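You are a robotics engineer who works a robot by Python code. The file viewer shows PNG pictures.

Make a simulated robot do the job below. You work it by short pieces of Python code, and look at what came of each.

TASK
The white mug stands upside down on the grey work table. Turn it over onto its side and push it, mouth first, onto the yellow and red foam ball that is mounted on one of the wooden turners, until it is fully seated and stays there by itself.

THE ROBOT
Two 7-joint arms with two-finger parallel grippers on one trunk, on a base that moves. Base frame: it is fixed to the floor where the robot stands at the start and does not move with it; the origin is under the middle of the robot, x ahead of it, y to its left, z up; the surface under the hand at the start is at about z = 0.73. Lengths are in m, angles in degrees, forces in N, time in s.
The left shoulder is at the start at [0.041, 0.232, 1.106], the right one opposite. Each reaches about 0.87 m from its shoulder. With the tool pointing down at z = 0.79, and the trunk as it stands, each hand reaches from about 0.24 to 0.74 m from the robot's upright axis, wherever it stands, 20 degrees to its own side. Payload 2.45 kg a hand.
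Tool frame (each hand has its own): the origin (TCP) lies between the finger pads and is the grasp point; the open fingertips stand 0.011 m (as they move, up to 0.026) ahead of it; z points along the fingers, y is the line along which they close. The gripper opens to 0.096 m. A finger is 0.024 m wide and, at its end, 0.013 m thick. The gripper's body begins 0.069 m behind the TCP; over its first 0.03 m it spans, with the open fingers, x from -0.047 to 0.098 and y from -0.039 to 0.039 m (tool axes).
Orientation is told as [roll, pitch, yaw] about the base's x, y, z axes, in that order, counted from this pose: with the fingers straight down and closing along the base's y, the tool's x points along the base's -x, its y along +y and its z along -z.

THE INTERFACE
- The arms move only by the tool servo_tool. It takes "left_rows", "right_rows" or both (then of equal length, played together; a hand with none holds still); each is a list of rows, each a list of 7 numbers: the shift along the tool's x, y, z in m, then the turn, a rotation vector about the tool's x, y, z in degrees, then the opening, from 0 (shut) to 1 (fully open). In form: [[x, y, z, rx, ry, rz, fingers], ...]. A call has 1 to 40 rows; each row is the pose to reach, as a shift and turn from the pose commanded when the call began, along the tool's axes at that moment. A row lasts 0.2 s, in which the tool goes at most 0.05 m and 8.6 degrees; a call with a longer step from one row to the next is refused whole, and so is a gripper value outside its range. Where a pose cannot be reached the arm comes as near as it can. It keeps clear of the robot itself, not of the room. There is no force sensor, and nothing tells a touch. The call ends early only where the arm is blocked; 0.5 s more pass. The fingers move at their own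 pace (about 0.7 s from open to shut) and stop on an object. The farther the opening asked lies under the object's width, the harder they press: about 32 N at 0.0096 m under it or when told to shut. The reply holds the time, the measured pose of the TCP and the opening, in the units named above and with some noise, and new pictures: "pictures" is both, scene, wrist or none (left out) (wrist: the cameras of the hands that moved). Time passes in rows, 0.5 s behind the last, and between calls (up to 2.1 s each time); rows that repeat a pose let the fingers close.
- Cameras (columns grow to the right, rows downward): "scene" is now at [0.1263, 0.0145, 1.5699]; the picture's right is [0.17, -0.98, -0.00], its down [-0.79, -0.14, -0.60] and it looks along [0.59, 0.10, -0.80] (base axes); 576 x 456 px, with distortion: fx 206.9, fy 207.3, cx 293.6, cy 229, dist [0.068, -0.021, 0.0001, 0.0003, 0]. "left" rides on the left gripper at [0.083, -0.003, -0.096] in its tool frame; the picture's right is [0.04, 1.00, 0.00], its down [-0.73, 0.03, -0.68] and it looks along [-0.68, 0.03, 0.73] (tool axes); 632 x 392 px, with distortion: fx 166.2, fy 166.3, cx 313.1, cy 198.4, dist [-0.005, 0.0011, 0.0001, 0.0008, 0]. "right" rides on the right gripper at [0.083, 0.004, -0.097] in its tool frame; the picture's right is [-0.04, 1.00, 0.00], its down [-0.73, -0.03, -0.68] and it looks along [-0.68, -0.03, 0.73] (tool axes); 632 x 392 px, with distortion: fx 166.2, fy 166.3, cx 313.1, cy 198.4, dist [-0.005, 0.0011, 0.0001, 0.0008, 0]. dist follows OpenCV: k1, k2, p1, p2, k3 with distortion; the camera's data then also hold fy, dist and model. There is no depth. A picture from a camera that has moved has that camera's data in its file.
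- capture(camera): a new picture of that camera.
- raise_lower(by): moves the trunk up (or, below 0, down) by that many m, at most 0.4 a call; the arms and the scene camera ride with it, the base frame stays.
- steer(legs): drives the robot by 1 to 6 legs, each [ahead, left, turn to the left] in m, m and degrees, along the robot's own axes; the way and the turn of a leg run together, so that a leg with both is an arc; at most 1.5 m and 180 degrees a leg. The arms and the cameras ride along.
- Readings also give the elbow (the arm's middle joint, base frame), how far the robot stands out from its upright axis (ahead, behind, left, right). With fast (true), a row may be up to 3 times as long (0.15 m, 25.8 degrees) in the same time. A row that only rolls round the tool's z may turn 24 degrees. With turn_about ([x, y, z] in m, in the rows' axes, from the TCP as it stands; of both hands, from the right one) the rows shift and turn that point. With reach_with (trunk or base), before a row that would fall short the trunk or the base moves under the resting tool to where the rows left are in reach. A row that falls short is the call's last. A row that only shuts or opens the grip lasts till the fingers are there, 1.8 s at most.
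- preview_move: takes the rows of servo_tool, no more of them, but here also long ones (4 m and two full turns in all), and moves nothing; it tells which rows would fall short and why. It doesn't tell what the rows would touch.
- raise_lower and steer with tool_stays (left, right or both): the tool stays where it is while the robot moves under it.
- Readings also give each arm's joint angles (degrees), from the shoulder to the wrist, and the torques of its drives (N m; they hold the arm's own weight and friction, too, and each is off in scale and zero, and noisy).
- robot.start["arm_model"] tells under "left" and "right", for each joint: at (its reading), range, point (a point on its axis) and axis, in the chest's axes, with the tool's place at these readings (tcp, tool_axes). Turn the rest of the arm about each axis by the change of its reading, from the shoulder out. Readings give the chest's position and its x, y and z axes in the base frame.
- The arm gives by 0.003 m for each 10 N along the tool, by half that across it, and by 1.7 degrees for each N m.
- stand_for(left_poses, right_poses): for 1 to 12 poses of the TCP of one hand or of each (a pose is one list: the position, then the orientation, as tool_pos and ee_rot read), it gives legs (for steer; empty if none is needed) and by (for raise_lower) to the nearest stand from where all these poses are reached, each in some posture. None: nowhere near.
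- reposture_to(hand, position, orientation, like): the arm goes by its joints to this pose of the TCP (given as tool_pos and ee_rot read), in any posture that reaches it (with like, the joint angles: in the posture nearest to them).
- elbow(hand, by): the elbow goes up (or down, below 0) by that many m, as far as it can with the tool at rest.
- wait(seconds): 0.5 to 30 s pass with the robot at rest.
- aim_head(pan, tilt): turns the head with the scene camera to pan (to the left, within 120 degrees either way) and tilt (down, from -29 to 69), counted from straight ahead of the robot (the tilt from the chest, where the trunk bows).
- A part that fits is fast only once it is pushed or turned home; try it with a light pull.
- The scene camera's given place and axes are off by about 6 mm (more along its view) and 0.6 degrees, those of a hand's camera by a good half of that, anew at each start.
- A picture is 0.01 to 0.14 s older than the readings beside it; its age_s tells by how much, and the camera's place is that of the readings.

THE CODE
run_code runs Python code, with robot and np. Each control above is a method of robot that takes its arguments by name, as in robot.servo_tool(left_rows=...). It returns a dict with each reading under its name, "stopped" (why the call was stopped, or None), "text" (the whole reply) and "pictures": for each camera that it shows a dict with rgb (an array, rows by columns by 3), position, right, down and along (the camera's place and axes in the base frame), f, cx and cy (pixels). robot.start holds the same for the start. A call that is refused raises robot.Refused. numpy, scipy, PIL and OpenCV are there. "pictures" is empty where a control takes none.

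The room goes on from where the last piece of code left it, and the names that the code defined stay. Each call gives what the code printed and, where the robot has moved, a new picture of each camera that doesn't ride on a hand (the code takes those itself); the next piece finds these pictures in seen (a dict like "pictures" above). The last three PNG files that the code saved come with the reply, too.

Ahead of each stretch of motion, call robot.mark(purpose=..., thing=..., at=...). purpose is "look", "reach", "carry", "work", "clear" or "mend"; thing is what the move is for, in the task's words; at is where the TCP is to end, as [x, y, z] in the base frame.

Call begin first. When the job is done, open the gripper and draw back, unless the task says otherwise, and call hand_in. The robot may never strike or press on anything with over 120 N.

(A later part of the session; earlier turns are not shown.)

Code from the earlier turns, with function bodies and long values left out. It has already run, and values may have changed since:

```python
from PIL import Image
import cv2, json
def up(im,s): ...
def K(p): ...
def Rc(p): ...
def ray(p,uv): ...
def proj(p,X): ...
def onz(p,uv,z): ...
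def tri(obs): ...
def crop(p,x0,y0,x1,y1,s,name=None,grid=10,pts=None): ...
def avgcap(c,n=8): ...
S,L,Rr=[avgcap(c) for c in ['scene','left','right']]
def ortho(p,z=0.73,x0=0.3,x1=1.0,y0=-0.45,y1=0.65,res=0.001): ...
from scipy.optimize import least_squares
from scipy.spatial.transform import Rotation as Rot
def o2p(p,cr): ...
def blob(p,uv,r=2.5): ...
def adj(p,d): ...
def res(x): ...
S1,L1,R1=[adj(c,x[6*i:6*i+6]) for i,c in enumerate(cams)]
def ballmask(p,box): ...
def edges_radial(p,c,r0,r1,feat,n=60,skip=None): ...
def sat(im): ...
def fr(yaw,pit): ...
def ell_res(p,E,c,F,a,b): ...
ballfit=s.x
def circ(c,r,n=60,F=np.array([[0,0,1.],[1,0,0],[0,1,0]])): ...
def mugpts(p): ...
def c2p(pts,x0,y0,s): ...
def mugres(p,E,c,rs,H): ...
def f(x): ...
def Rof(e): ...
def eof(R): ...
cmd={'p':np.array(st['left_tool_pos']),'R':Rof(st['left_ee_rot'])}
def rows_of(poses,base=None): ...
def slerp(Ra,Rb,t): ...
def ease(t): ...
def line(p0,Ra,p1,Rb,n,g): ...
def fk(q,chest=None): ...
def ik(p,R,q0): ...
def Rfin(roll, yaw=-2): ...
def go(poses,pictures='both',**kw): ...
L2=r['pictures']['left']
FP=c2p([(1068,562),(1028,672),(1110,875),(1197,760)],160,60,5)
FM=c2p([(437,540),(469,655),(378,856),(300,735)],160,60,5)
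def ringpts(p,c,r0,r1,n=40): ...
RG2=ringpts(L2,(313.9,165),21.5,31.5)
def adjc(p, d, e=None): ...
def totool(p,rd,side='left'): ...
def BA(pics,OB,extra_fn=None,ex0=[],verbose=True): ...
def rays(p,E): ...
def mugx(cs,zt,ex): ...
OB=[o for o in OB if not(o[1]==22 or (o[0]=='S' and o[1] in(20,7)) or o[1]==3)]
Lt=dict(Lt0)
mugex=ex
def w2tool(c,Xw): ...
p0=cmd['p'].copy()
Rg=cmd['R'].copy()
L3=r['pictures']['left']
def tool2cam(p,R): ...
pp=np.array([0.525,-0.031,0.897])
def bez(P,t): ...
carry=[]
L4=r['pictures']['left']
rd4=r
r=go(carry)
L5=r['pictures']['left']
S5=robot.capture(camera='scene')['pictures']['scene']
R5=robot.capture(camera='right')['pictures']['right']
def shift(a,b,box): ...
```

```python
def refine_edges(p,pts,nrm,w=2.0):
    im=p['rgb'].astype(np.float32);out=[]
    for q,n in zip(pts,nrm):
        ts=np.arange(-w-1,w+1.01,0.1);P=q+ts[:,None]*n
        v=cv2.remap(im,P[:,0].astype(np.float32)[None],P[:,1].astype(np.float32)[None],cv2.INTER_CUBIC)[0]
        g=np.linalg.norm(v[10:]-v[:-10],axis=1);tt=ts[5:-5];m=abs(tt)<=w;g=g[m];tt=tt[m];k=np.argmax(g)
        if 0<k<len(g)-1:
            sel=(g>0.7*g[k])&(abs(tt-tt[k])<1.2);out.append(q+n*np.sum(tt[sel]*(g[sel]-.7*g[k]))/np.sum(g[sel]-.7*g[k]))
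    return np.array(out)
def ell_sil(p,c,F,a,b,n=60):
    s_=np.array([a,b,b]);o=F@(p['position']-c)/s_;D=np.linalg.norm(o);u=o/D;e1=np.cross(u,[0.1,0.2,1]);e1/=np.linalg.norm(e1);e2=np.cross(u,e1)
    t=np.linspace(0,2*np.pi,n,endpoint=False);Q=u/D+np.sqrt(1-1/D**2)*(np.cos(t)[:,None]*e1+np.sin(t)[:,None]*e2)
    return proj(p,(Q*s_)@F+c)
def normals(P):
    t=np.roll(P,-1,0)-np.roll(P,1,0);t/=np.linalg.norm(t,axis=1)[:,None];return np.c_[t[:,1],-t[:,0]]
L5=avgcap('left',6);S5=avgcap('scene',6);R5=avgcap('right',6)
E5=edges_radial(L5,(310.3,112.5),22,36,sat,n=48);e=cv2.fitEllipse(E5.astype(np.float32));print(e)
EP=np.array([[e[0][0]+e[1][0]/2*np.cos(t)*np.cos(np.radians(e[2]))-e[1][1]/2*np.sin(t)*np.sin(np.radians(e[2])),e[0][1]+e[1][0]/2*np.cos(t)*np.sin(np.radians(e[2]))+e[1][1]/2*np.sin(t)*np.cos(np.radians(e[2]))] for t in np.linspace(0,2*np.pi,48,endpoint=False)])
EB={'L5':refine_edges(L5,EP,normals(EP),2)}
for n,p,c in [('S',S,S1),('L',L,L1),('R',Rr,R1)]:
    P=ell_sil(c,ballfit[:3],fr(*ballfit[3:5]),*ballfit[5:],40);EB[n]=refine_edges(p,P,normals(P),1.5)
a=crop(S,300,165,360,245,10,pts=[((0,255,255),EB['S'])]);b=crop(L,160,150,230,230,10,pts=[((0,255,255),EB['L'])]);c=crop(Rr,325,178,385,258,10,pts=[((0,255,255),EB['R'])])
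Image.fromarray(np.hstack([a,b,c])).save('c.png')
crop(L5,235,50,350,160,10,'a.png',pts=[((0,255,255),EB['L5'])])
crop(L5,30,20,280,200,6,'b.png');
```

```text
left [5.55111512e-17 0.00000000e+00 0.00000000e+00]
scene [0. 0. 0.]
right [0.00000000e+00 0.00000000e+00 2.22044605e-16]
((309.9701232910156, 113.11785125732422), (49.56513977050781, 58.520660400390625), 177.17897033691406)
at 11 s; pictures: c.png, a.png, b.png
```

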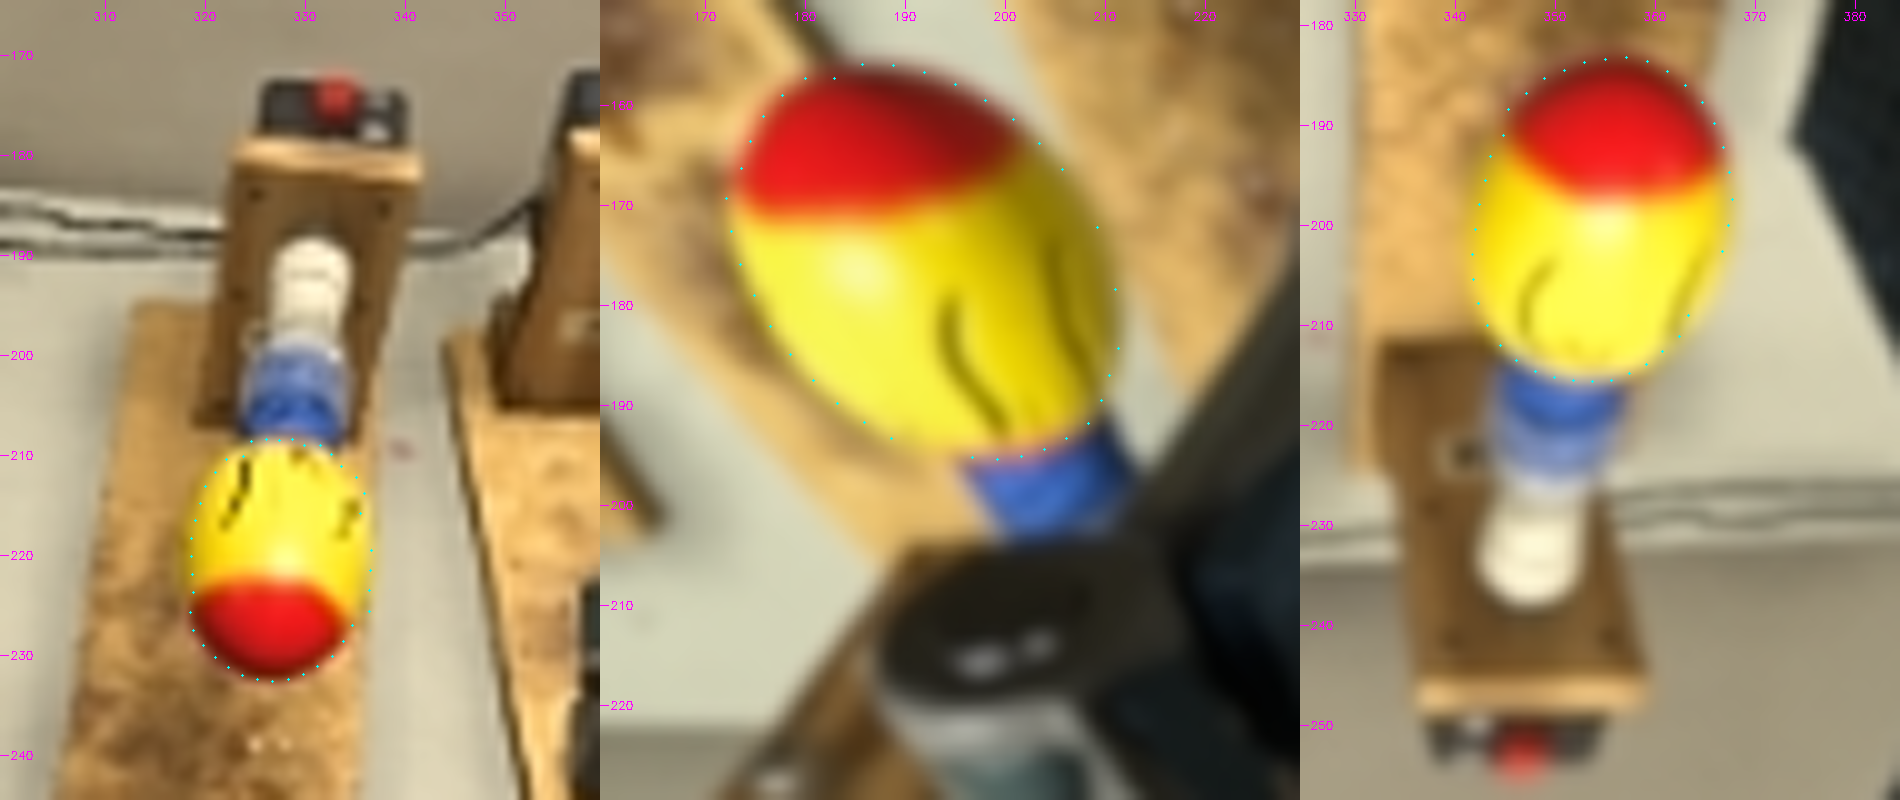

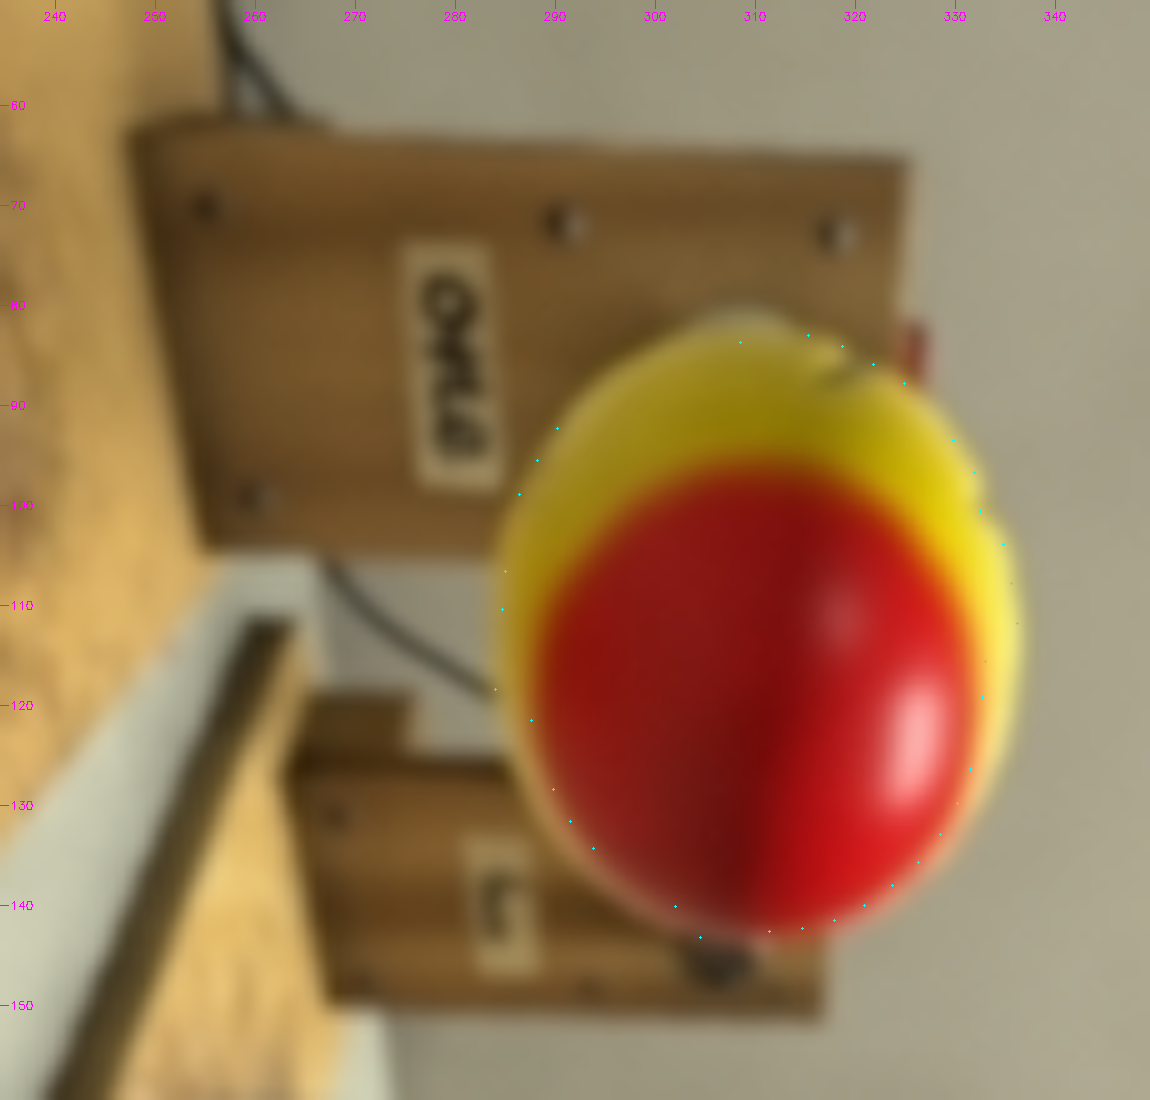

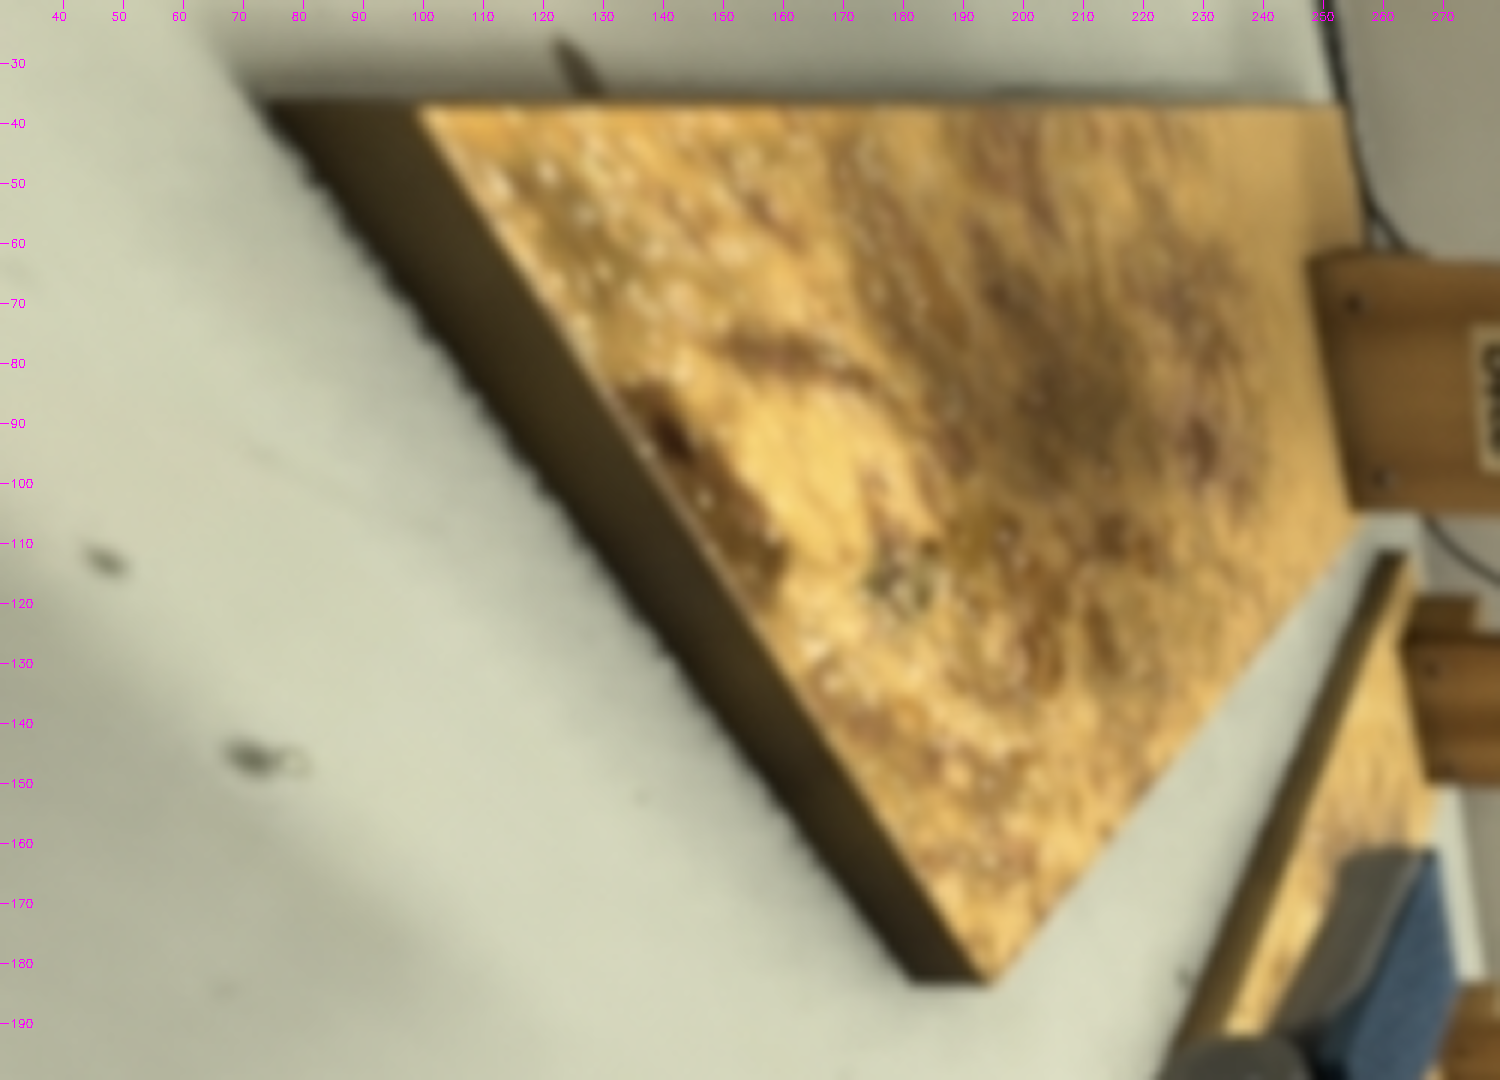

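```python
EB['L5']=c2p([(760,326),(690,338),(620,375),(560,425),(515,505),(496,600),(497,690),(520,780),(570,855),(640,915),(760,947),(840,934),(910,895),(970,820),(1010,730),(1023,640),(1013,540),(980,455),(925,390),(850,347)],235,50,10)
RED={'L5':c2p([(770,459),(690,470),(620,512),(560,585),(536,670),(545,760),(590,845),(980,740),(982,670),(960,590),(905,515),(840,470)],235,50,10),
 'L':c2p([(140,200),(175,218),(230,221),(300,210),(370,182),(420,148)],160,150,10),
 'R':c2p([(210,140),(240,175),(290,198),(340,199),(390,186),(420,165)],325,178,10),
 'S':c2p([(195,603),(225,584),(265,578),(305,584),(335,605)],300,165,10)}
OB2=OB+[('L5',5,blob(L5,(71.3,146),2.5)),('L5',30,np.array([99,36.8])),('L5',31,np.array([194.5,183.3])),('S',31,np.array([334.3,262])),('L',31,np.array([186,115.5])),('R',31,np.array([332,145.])),
 ('L5',32,np.array([318.3,73])),('S',32,np.array([325,183.8])),('R',32,np.array([354.6,241.2])),('S',33,np.array([337.7,185.3])),('R',33,np.array([338.5,241.7])),
 ('L5',34,np.array([253.3,37])),('L',34,np.array([258.5,211.7])),('S',34,np.array([313,194.7]))]
def ballx(cs,zt,ex):
    c=ex[:3];F=fr(ex[3],ex[4]);a,b,h=ex[5:8];out=[];s_=np.array([a,b,b])
    for n,sg in [('S',.0018),('L',.0015),('R',.0015),('L5',.0006)]:
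        o,d=rays(cs[n],EB[n]);o2=F@(o-c)/s_;d2=d@F.T/s_;d2/=np.linalg.norm(d2,axis=1)[:,None]
        out+=list((np.linalg.norm(np.cross(o2,d2),axis=1)-1)*b/sg)
        Q=circ(c-F[0]*h,b*np.sqrt(1-(h/a)**2),400,F);o,d=rays(cs[n],RED[n]);D=np.linalg.norm(np.cross((Q-o)[None],d[:,None]),axis=2).min(1)
        out+=list(D/(sg*1.5))
    return out
def bothx(cs,zt,ex): return mugx(cs,zt,ex[:12])+ballx(cs,zt,ex[12:])
pics=dict(S=S,L=L,R=Rr,L2=L2,L5=L5)
cd,cs,zt,X,ex,s=BA(pics,OB2,bothx,np.r_[mugex,ballfit,0.033])
mugex=ex[:12];bx=ex[12:];print(mugex.round(4),bx.round(4),np.degrees(bx[3:5]))
for j in (30,31,32,33,34,13): print(j,X[j].round(4))
lt=adjc(Lt,cd['L'])
for a,b in zip(FP,FM):
    print([ (lambda o,d:(o+d*(yy-o[1])/d[1]).round(4))(*ray(lt,uv)) for uv,yy in ((a,.048),(b,-.048))])
print('ball in tool',w2tool(cs['L5'],bx[:3]),'by cmd',cmd['R'].T@(bx[:3]-cmd['p']))
print('mug in tool L2',w2tool(cs['L2'],np.r_[mugex[:2],zt+mugex[2]]))
print('shaft',tri([(cs['S'],(330.7,192)),(cs['R'],(347.5,233))]))
```

```text
cost 293.2812193398141 zt 0.7322733476047856 {'S': array([ 1.97, -3.95,  6.73,  0.07,  0.08, -0.03]), 'L': array([ 2.2 ,  1.86, -4.97, -0.08,  0.08, -0.01]), 'R': array([-0.58, -0.24, -2.34,  0.12,  0.07,  0.22])}
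[('S', 9, array([-1.4,  8.9])), ('L', 9, array([ -3. , -14.8])), ('S', 11, array([-1.4,  3.9])), ('L', 11, array([-0.7, -6.6])), ('L', 30, array([-3.6,  1.9])), ('L', 31, array([-2.7,  1.1])), ('R', 31, array([0.8, 3.1]))]
[0.4879 0.2844 0.1225 0.0256 0.0384 0.0461 0.0473 0.0465 0.0444 0.0418
 0.0376 0.029 ] [ 0.6969 -0.0308  0.8986  0.011   0.0972  0.0553  0.0396  0.0323] [0.63066937 5.56764652]
30 [0.5831 0.0483 0.7493]
31 [ 0.5915 -0.0878  0.7491]
32 [ 0.906  -0.0032  0.9118]
33 [ 0.9167 -0.0643  0.9028]
34 [0.9833 0.0534 0.7541]
13 [ 0.9571 -0.0336  0.931 ]
[array([0.015 , 0.048 , 0.0062]), array([ 0.0152, -0.048 ,  0.0062])]
[array([-0.0085,  0.048 ,  0.0073]), array([-0.0078, -0.048 ,  0.0067])]
[array([-0.0057,  0.048 , -0.0367]), array([-0.0055, -0.048 , -0.0365])]
[array([ 0.0205,  0.048 , -0.0402]), array([ 0.0202, -0.048 , -0.0397])]
ball in tool [ 0.0064638  -0.00028088  0.17397686] by cmd [0.00169265 0.00159421 0.17187315]
mug in tool L2 [0.0020504  0.00313127 0.02975908]
shaft (array([ 0.8735698 , -0.03338966,  0.89467711]), [array([ 0.02, -0.03]), array([ 0.02, -0.04])])
at 11 s; pictures: none, as the robot has not moved
```

```python
PIPE={'S':c2p([(272,275),(352,280),(272,310),(345,315)],300,165,10),'R':c2p([(179,560),(282,560)],325,178,10)}
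BLUE={'S':c2p([(243,385),(346,392),(241,415),(344,420)],300,165,10),'R':c2p([(190,440),(313,445),(192,405),(322,410)],325,178,10)}
def ballx(cs,zt,ex):
    c=ex[:3];F=fr(ex[3],ex[4]);a,b,h,rp,rb,rr=ex[5:11];out=[];s_=np.array([a,b,b])
    for n,sg in [('S',.0018),('L',.0015),('R',.0015),('L5',.0006)]:
        o,d=rays(cs[n],EB[n]);o2=F@(o-c)/s_;d2=d@F.T/s_;d2/=np.linalg.norm(d2,axis=1)[:,None]
        out+=list((np.linalg.norm(np.cross(o2,d2),axis=1)-1)*b/sg)
        o,d=rays(cs[n],RED[n]);c2=c-F[0]*h;Q=o+d*((c2-o)@F[0]/(d@F[0]))[:,None];out+=list((np.linalg.norm(Q-c2,axis=1)-rr)/(sg*1.5))
    for D,r_ in ((PIPE,rp),(BLUE,rb)):
        for n in D:
            o,d=rays(cs[n],D[n]);m=np.cross(d,F[0]);m/=np.linalg.norm(m,axis=1)[:,None];out+=list((abs(m@(o-c))-r_)/.0012)
    o,d=ray(cs['L5'],(309,80.3));m=np.cross(d,F[0]);m/=np.linalg.norm(m);out.append((abs(m@(o-c))-rp)/.003)
    o,d=ray(cs['L5'],(309,85));Q=o+d*(0.88-o[0])/d[0];out.append(((Q-c)@F[2])/.0015)
    return out
OB2=[o for o in OB2 if o[1] not in (9,11,34)]
cd,cs,zt,X,ex,s=BA(pics,OB2,bothx,np.r_[mugex,bx[:3],0,0,bx[5:8],0.018,0.022,0.032])
mugex=ex[:12];bx=ex[12:];print(mugex.round(4),bx.round(4),np.degrees(bx[3:5]))
for j in (30,31,32,33,13): print(j,X[j].round(4))
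lt=adjc(Lt,cd['L'])
for a,b in zip(FP,FM):
    print([ (lambda o,d:(o+d*(yy-o[1])/d[1]).round(4))(*ray(lt,uv)) for uv,yy in ((a,.048),(b,-.048))])
print('ball in tool',w2tool(cs['L5'],bx[:3]),'axis',w2tool(cs['L5'],bx[:3]+fr(*bx[3:5])[0])-w2tool(cs['L5'],bx[:3]),'by cmd',cmd['R'].T@(bx[:3]-cmd['p']))
print('mug in tool L2',w2tool(cs['L2'],np.r_[mugex[:2],zt+mugex[2]]))
def bp(n): 
    F=fr(*bx[3:5]);return [((0,255,255),ell_sil(cs[n],bx[:3],F,*bx[5:7])),((0,0,255),proj(cs[n],circ(bx[:3]-F[0]*bx[7],bx[10],40,F))),((255,0,255),proj(cs[n],[bx[:3]+F[0]*t for t in np.arange(-.06,.22,.01)]))]
Image.fromarray(np.hstack([crop(S,300,165,360,245,10,pts=bp('S')),crop(L,160,150,230,230,10,pts=bp('L')),crop(Rr,325,178,385,258,10,pts=bp('R'))])).save('c.png')
crop(L5,265,65,350,155,10,'a.png',pts=bp('L5'));
```

```text
cost 135.2835284895856 zt 0.7320706339591764 {'S': array([ 0.79, -2.4 ,  9.55,  0.43,  0.34, -0.06]), 'L': array([ 2.19,  2.67, -0.92, -0.28,  0.04, -0.09]), 'R': array([-1.71,  0.46,  0.34, -0.11,  0.06,  0.32])}
[('L', 30, array([-3.8,  1.6])), ('L', 31, array([-3.3,  0.5])), ('R', 31, array([0.8, 3. ]))]
[0.4929 0.2828 0.1214 0.0256 0.0388 0.0458 0.0471 0.0464 0.0444 0.0418
 0.0377 0.0291] [ 0.7027 -0.0326  0.8977 -0.0173 -0.0078  0.0574  0.0398  0.0372  0.0177
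  0.0217  0.0312] [-0.98909472 -0.44807223]
30 [0.5881 0.0467 0.7492]
31 [ 0.5964 -0.0896  0.7493]
32 [ 0.9115 -0.0055  0.9123]
33 [ 0.9294 -0.0662  0.899 ]
13 [ 0.9679 -0.0353  0.9291]
[array([0.0113, 0.048 , 0.0084]), array([ 0.0114, -0.048 ,  0.0084])]
[array([-0.0121,  0.048 ,  0.0094]), array([-0.0116, -0.048 ,  0.0088])]
[array([-0.0091,  0.048 , -0.0346]), array([-0.0092, -0.048 , -0.0343])]
[array([ 0.017,  0.048, -0.038]), array([ 0.0165, -0.048 , -0.0375])]
ball in tool [ 0.00217617 -0.00156282  0.17728514] axis [-0.00407364 -0.00740139  0.99996431] by cmd [-5.06069263e-05  6.96346236e-04  1.77694692e-01]
mug in tool L2 [-0.00168456  0.00314106  0.03174895]
at 11 s; pictures: c.png, a.png
```

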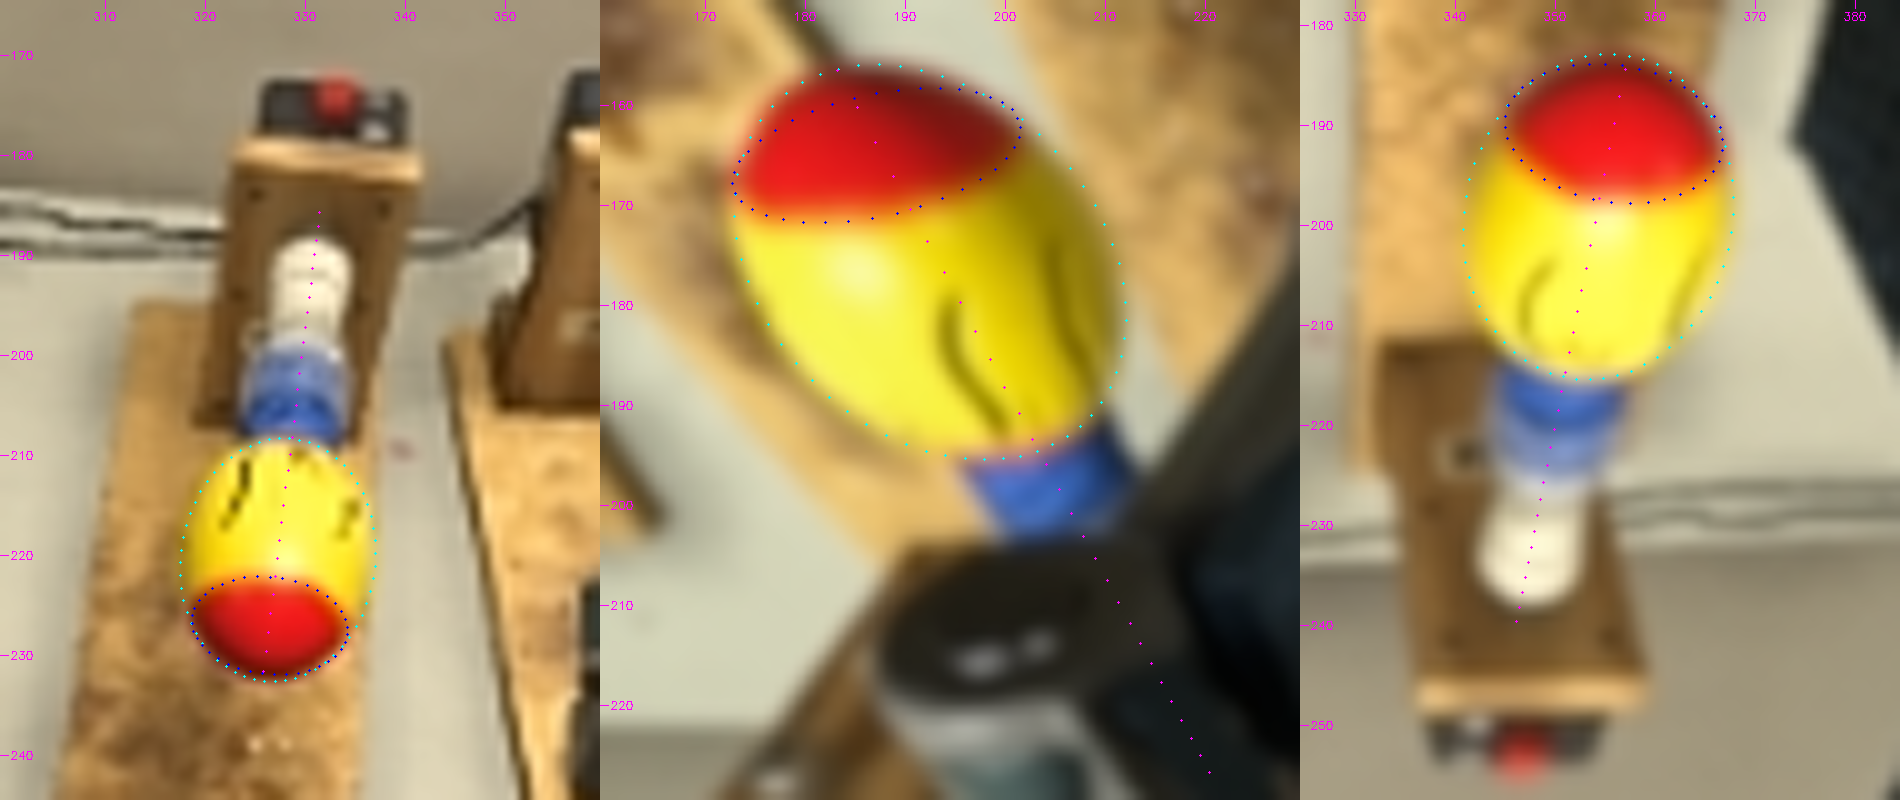

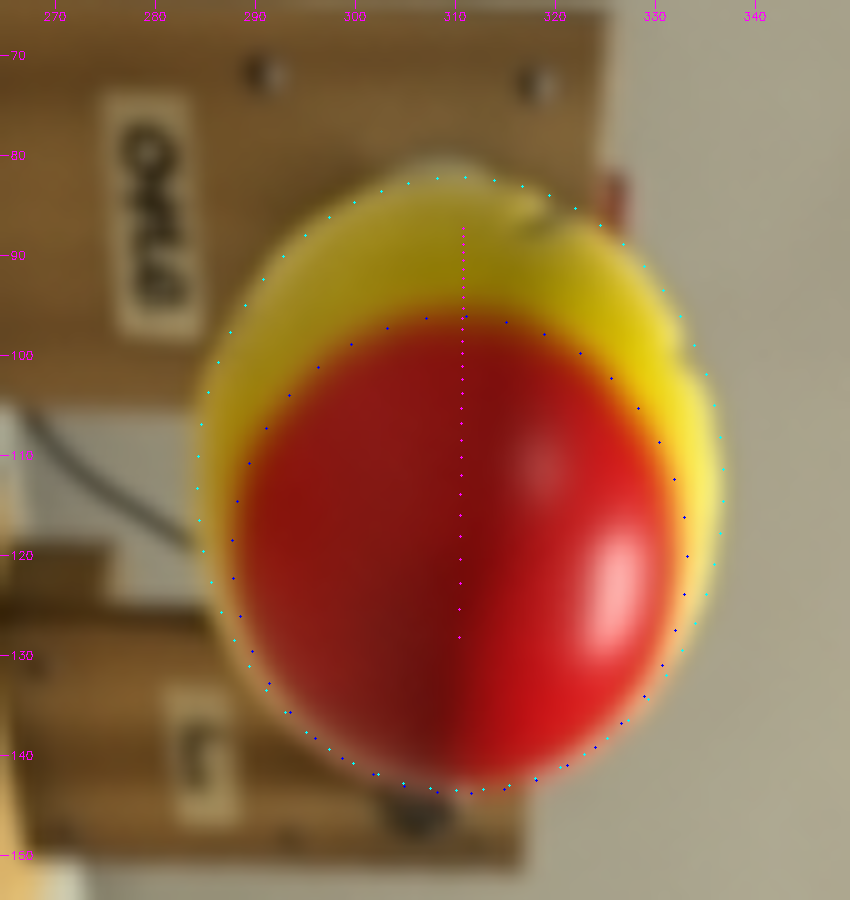

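```python
gp=[]
for sy in (1,-1):
    for x_ in (-.012,.012):
        gp+=[(x_,sy*.048,.02),(x_,sy*.061,.02),(x_,sy*.048,-.02),(x_,sy*.072,-.04),(x_,sy*.05,-.07)]
gp+=[(x_,y_,z_) for x_ in (-.047,0,.1) for y_ in (-.04,.04) for z_ in (-.069,-.1,-.15)];gp=np.array(gp)
def clear_mug(p,R):
    Q=p+gp@R.T;rad=np.linalg.norm(Q[:,:2]-[0.492,0.283],axis=1);d=np.hypot(np.maximum(rad-.048,0),np.maximum(Q[:,2]-.854,0))
    h=np.hypot(np.maximum(np.linalg.norm(Q[:,:2]-[0.54,0.238],axis=1)-.025,0),np.maximum(Q[:,2]-.835,0));return min(d.min(),h.min())
pre=p0+Rg@np.array([-.001,.0028,0])+[0,0,.004]
back=[];N=18;pa=cmd['p'].copy();Ra=cmd['R'].copy()
for t in np.arange(1,N+1)/N:
    s_=ease(t);u=np.clip(s_/0.95,0,1)
    back.append((bez([pa,[0.48,0.06,0.94],pre+[0,0,.075],pre],s_),slerp(Ra,Rg,u),min(1,0.7+t)))
print([round(clear_mug(p,R),3) for p,R,g in back],[np.degrees(Rot.from_matrix(a[1].T@b[1]).magnitude()).round(1) for a,b in zip(back,back[1:])])
print(robot.preview_move(left_rows=[[float(v) for v in x] for x in rows_of(back)])['text'])
assert min(clear_mug(p,R) for p,R,g in back)>0.008
robot.mark(purpose='mend',thing='white mug',at=[float(v) for v in pre-[0,0,.083]])
r=go(back);L6=r['pictures']['left'];rd6=r
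Image.fromarray(crop(L6,160,60,470,280,5,grid=20)).save('a.png')
```

```text
[np.float64(0.163), np.float64(0.157), np.float64(0.149), np.float64(0.141), np.float64(0.132), np.float64(0.125), np.float64(0.12), np.float64(0.11), np.float64(0.088), np.float64(0.069), np.float64(0.055), np.float64(0.045), np.float64(0.038), np.float64(0.034), np.float64(0.03), np.float64(0.025), np.float64(0.019), np.float64(0.012)] [np.float64(4.2), np.float64(5.0), np.float64(5.6), np.float64(6.2), np.float64(6.6), np.float64(6.9), np.float64(7.1), np.float64(7.2), np.float64(7.2), np.float64(7.1), np.float64(6.9), np.float64(6.6), np.float64(6.2), np.float64(5.6), np.float64(5.0), np.float64(2.4), np.float64(0.0)]
every row is in reach
stopped None pos [0.4933 0.2831 0.8884] err(tool,mm) [-1.3 -0.5 -2.4] rot err [0.1 0.1 0.2] grip 0.0935
 q [101.6, 56.0, -99.0, 105.3, 91.9, -85.2, 5.7] tq [14.66, -0.15, 7.91, -1.06, -0.08, -0.08, 0.0] elbow [0.2574, 0.4991, 1.1239] chest [0.0256, 0.0004, 1.1056] clock 15.5
at 16 s; pictures: scene, a.png
```

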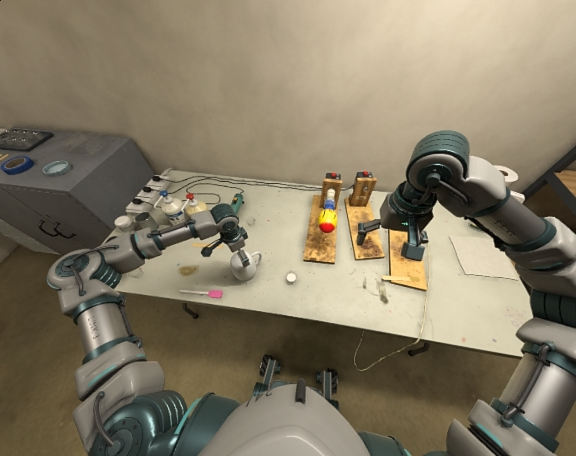

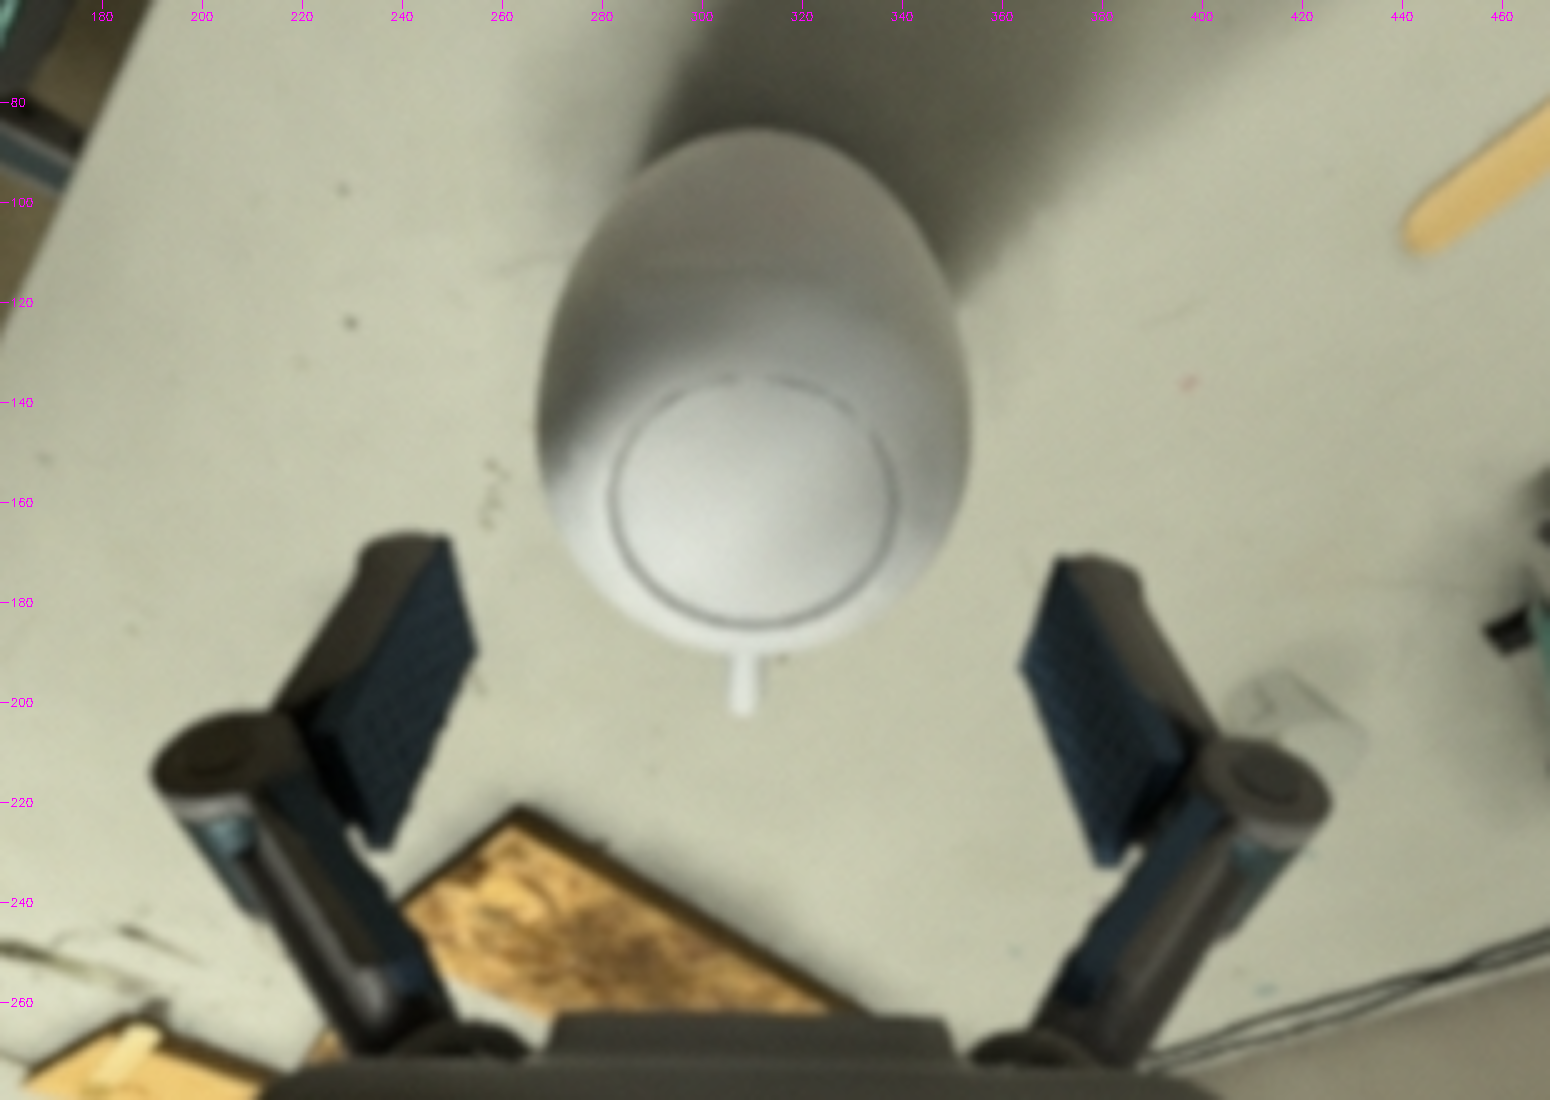

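```python
def ringfit(E,rr=None,axis=np.array([0,0,1.])):
    rr=rr or mugex[3];o,d=rays(lt,E)
    def f(c):
        Q=o+d*((c-o)@axis/(d@axis))[:,None];return (np.linalg.norm(Q-c,axis=1)-rr)*1000
    s=least_squares(f,[0,0,o[2]+0.1],loss='soft_l1',f_scale=.3,x_scale=1e-3);return s.x,np.std(s.fun)
RG6=ringpts(L6,(310.3,159.7),21.5,31.5);c6,e=ringfit(RG6);print(c6,e,ringfit(RG2))
p6=cmd['p'].copy();dxy=np.array([c6[0],c6[1],0])
r=go([(p6+Rg@(dxy*.4+[0,0,.003]),Rg,0.92),(p6+Rg@(dxy*.8+[0,0,.008]),Rg,1),(p6+Rg@(dxy+[0,0,.016]),Rg,1)],pictures='wrist');L7=r['pictures']['left']
Image.fromarray(crop(L7,160,60,470,280,5,grid=20)).save('a.png')
```

```text
[ 0.00126167 -0.00045067  0.03561062] 0.11734714635399099 (array([-0.00167945,  0.00318262,  0.0317627 ]), np.float64(0.09919573861875297))
stopped None pos [0.4905 0.2837 0.8716] err(tool,mm) [-0.1 -1.5 -1.6] rot err [0.2 0.1 0.2] grip 0.096
 q [99.9, 56.1, -99.5, 105.5, 90.6, -83.6, 5.9] tq [14.97, 0.38, 8.0, -0.86, 0.01, -0.08, -0.06] elbow [0.2567, 0.4999, 1.1172] chest [0.0257, 0.0005, 1.1056] clock 16.5
at 17 s; pictures: scene, a.png
```

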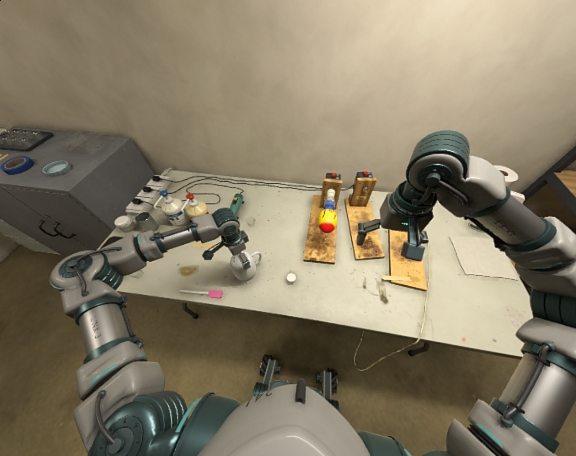

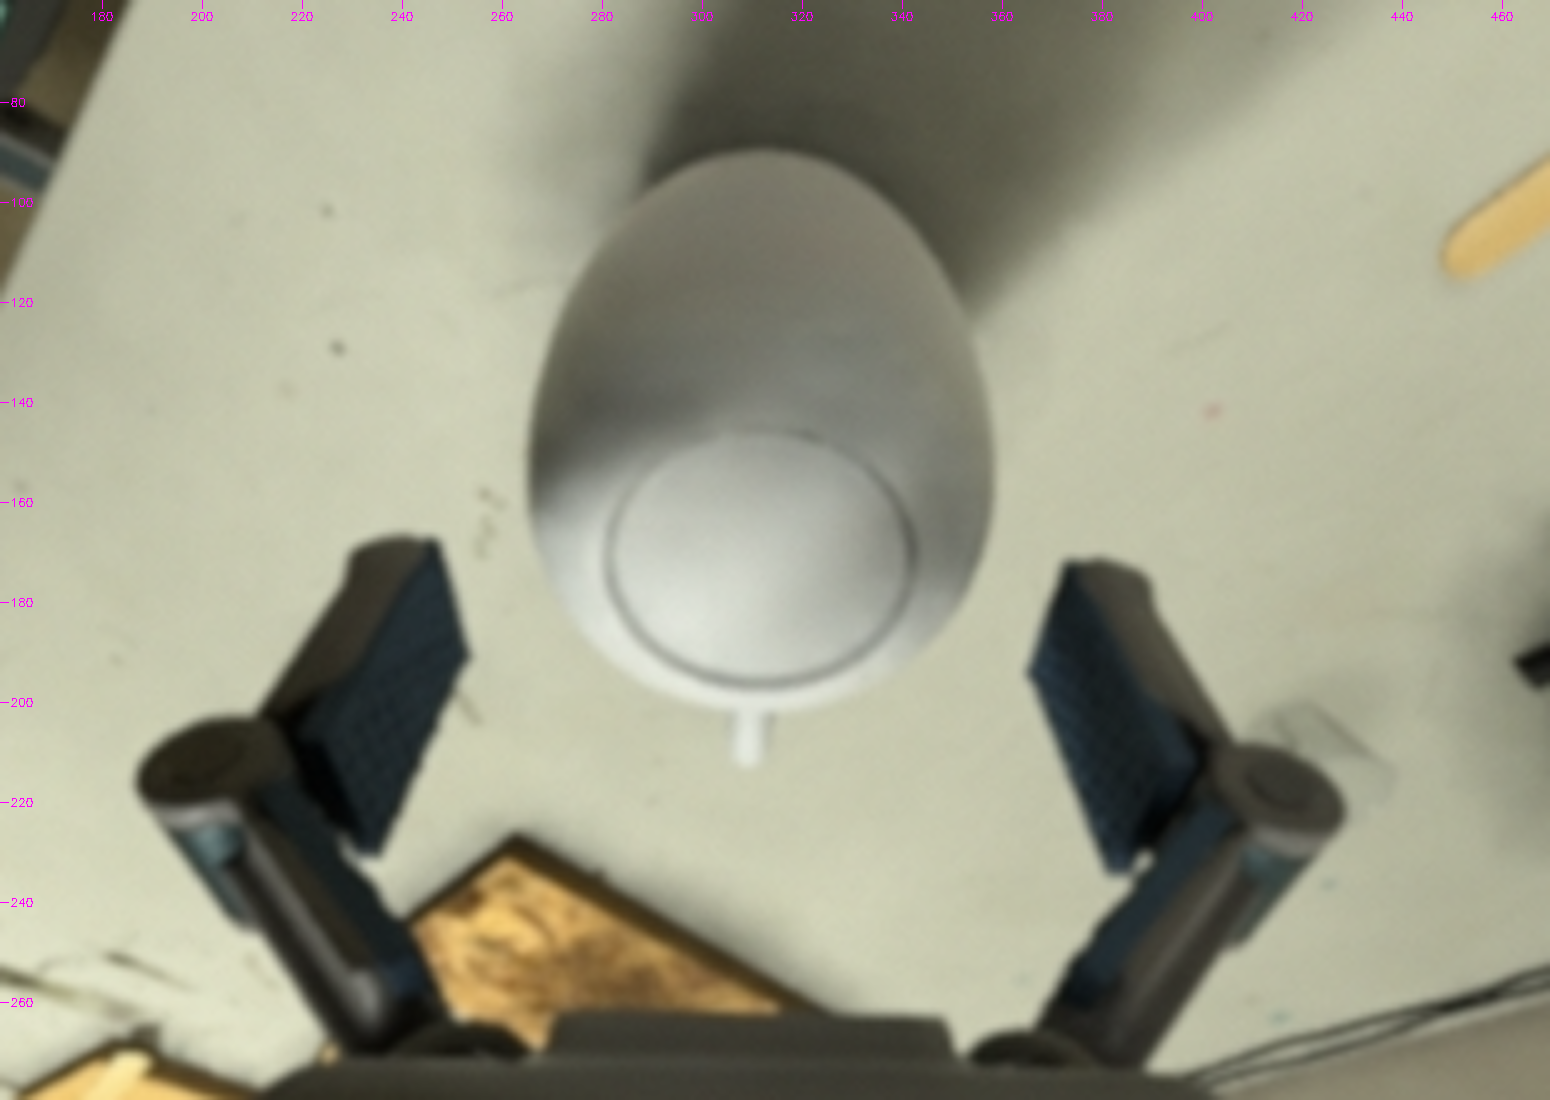

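```python
def ringtrack(p,c0,axis=np.array([0,0,1.]),w=3.0):
    g=cv2.GaussianBlur(p['rgb'].astype(np.float32).mean(2),(0,0),.6);c=np.array(c0,float)
    for it in range(2):
        P=proj(lt,circ(c,mugex[3],49)[:-1]);Nn=normals(P);E=[]
        for q,n in zip(P,Nn):
            ts=np.arange(-w-2,w+2,.1);Q=q+ts[:,None]*n;v=cv2.remap(g,Q[:,0].astype(np.float32)[None],Q[:,1].astype(np.float32)[None],cv2.INTER_CUBIC)[0]
            sc=(v[:-40]+v[40:])/2-v[20:-20];k=np.argmax(sc)
            if sc[k]>2.5 and 0<k<len(sc)-1: E.append(Q[k+20])
        c,e=ringfit(np.array(E),axis=axis)
    return c,e,len(E),np.array(E)
c7=ringtrack(L7,[0,0.001,0.021]);c3=ringtrack(L3,[-0.001,0.001,-0.039]);c4=ringtrack(L4,[-0.001,0.0,-0.038]);print(c7[:3],c3[:3],c4[:3])
c=c7[0];p7=cmd['p'].copy();D=c[2]-(c3[0][2]-0.008);print(D)
dxy=np.array([c[0]*.5,c[1],0])
r=go([(p7+Rg@(dxy+[0,0,D*f]),Rg,1) for f in (.17,.4,.62,.8,.92,1)],pictures='wrist');L8=r['pictures']['left']
c8=ringtrack(L8,c3[0]-[0,0,.008]);print(c8[:3])
Image.fromarray(crop(L8,160,60,470,290,5,grid=20,pts=[((255,0,0),c8[3])])).save('a.png')
```

```text
(array([0.00038733, 0.00099686, 0.01869696]), np.float64(0.17992616698088876), 48) (array([-0.00067198,  0.00054047, -0.04021704]), np.float64(0.4021797397234758), 41) (array([-2.52747339e-04, -7.10476793e-06, -3.97961536e-02]), np.float64(0.605642581827092), 46)
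0.0669139992106656
stopped None pos [0.4915 0.2848 0.8047] err(tool,mm) [-0.3 -1.  -1.6] rot err [0.1 0.2 0.2] grip 0.096
 q [94.7, 54.9, -103.4, 103.2, 86.0, -76.2, 5.7] tq [14.68, 1.97, 7.53, -0.37, -0.15, -0.2, -0.04] elbow [0.2655, 0.4971, 1.096] chest [0.0246, 0.0008, 1.1043] clock 18.2
(array([-0.00061427, -0.00068683, -0.04661654]), np.float64(1.3826185211838466), 39)
at 18 s; pictures: scene, a.png
```

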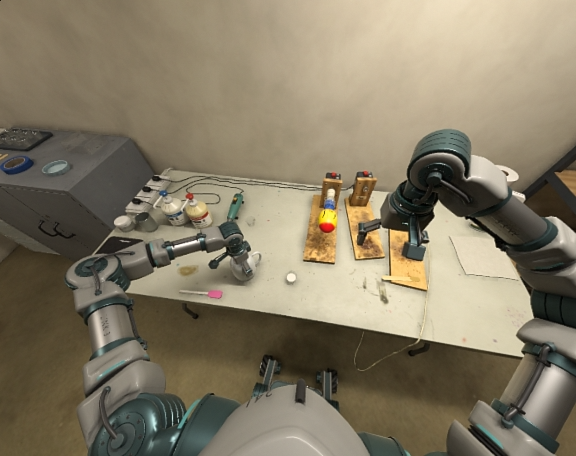

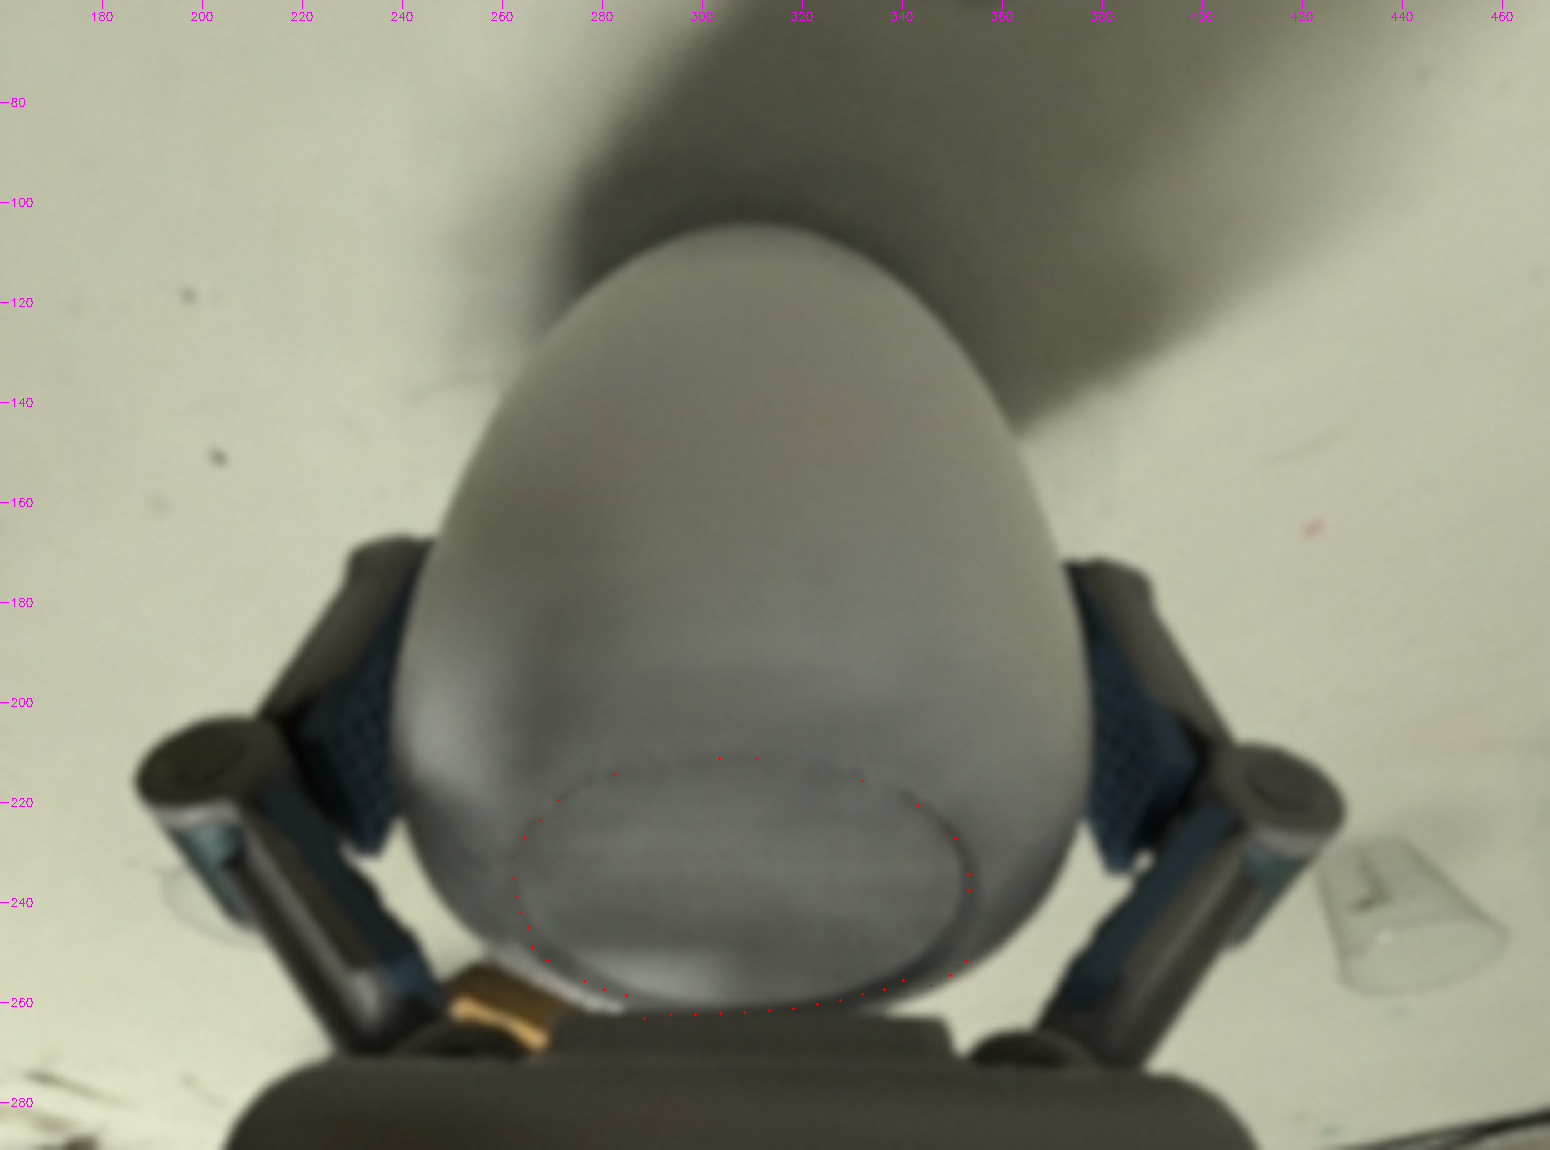

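```python
r=go([(cmd['p'],Rg,0)]*3,pictures='wrist');L9=r['pictures']['left']
for n,b in [('spot',(196,143,212,159)),('pink',(414,157,430,173)),('mugtop',(285,96,335,120)),('tipL',(224,162,240,182)),('tipR',(378,166,396,186)),('knL',(182,198,215,226)),('knR',(405,202,434,232))]:
    print(n,shift(L8,L9,b))
Image.fromarray(crop(L9,160,60,470,290,5,grid=20)).save('a.png')
```

```text
stopped None pos [0.4912 0.2844 0.8052] err(tool,mm) [-0.4 -1.5 -2.1] rot err [ 0.3 -0.1  0.2] grip 0.0943
 q [94.6, 55.0, -103.3, 103.3, 86.1, -76.1, 5.6] tq [14.09, 1.69, 6.65, -0.67, -0.45, -0.3, 0.05] elbow [0.2612, 0.4975, 1.0899] chest [0.0245, 0.0006, 1.1043] clock 19.1
spot (array([ 0.83, -0.56]), 0.991)
pink (array([ 0.59, -0.07]), 0.966)
mugtop (array([ 1.14, -0.27]), 0.999)
tipL (array([ 1.74, -0.66]), 0.999)
tipR (array([-1.37, -0.68]), 0.997)
knL (array([ 2.56, -1.19]), 0.999)
knR (array([-2.38, -1.28]), 0.997)
at 19 s; pictures: scene, a.png
```

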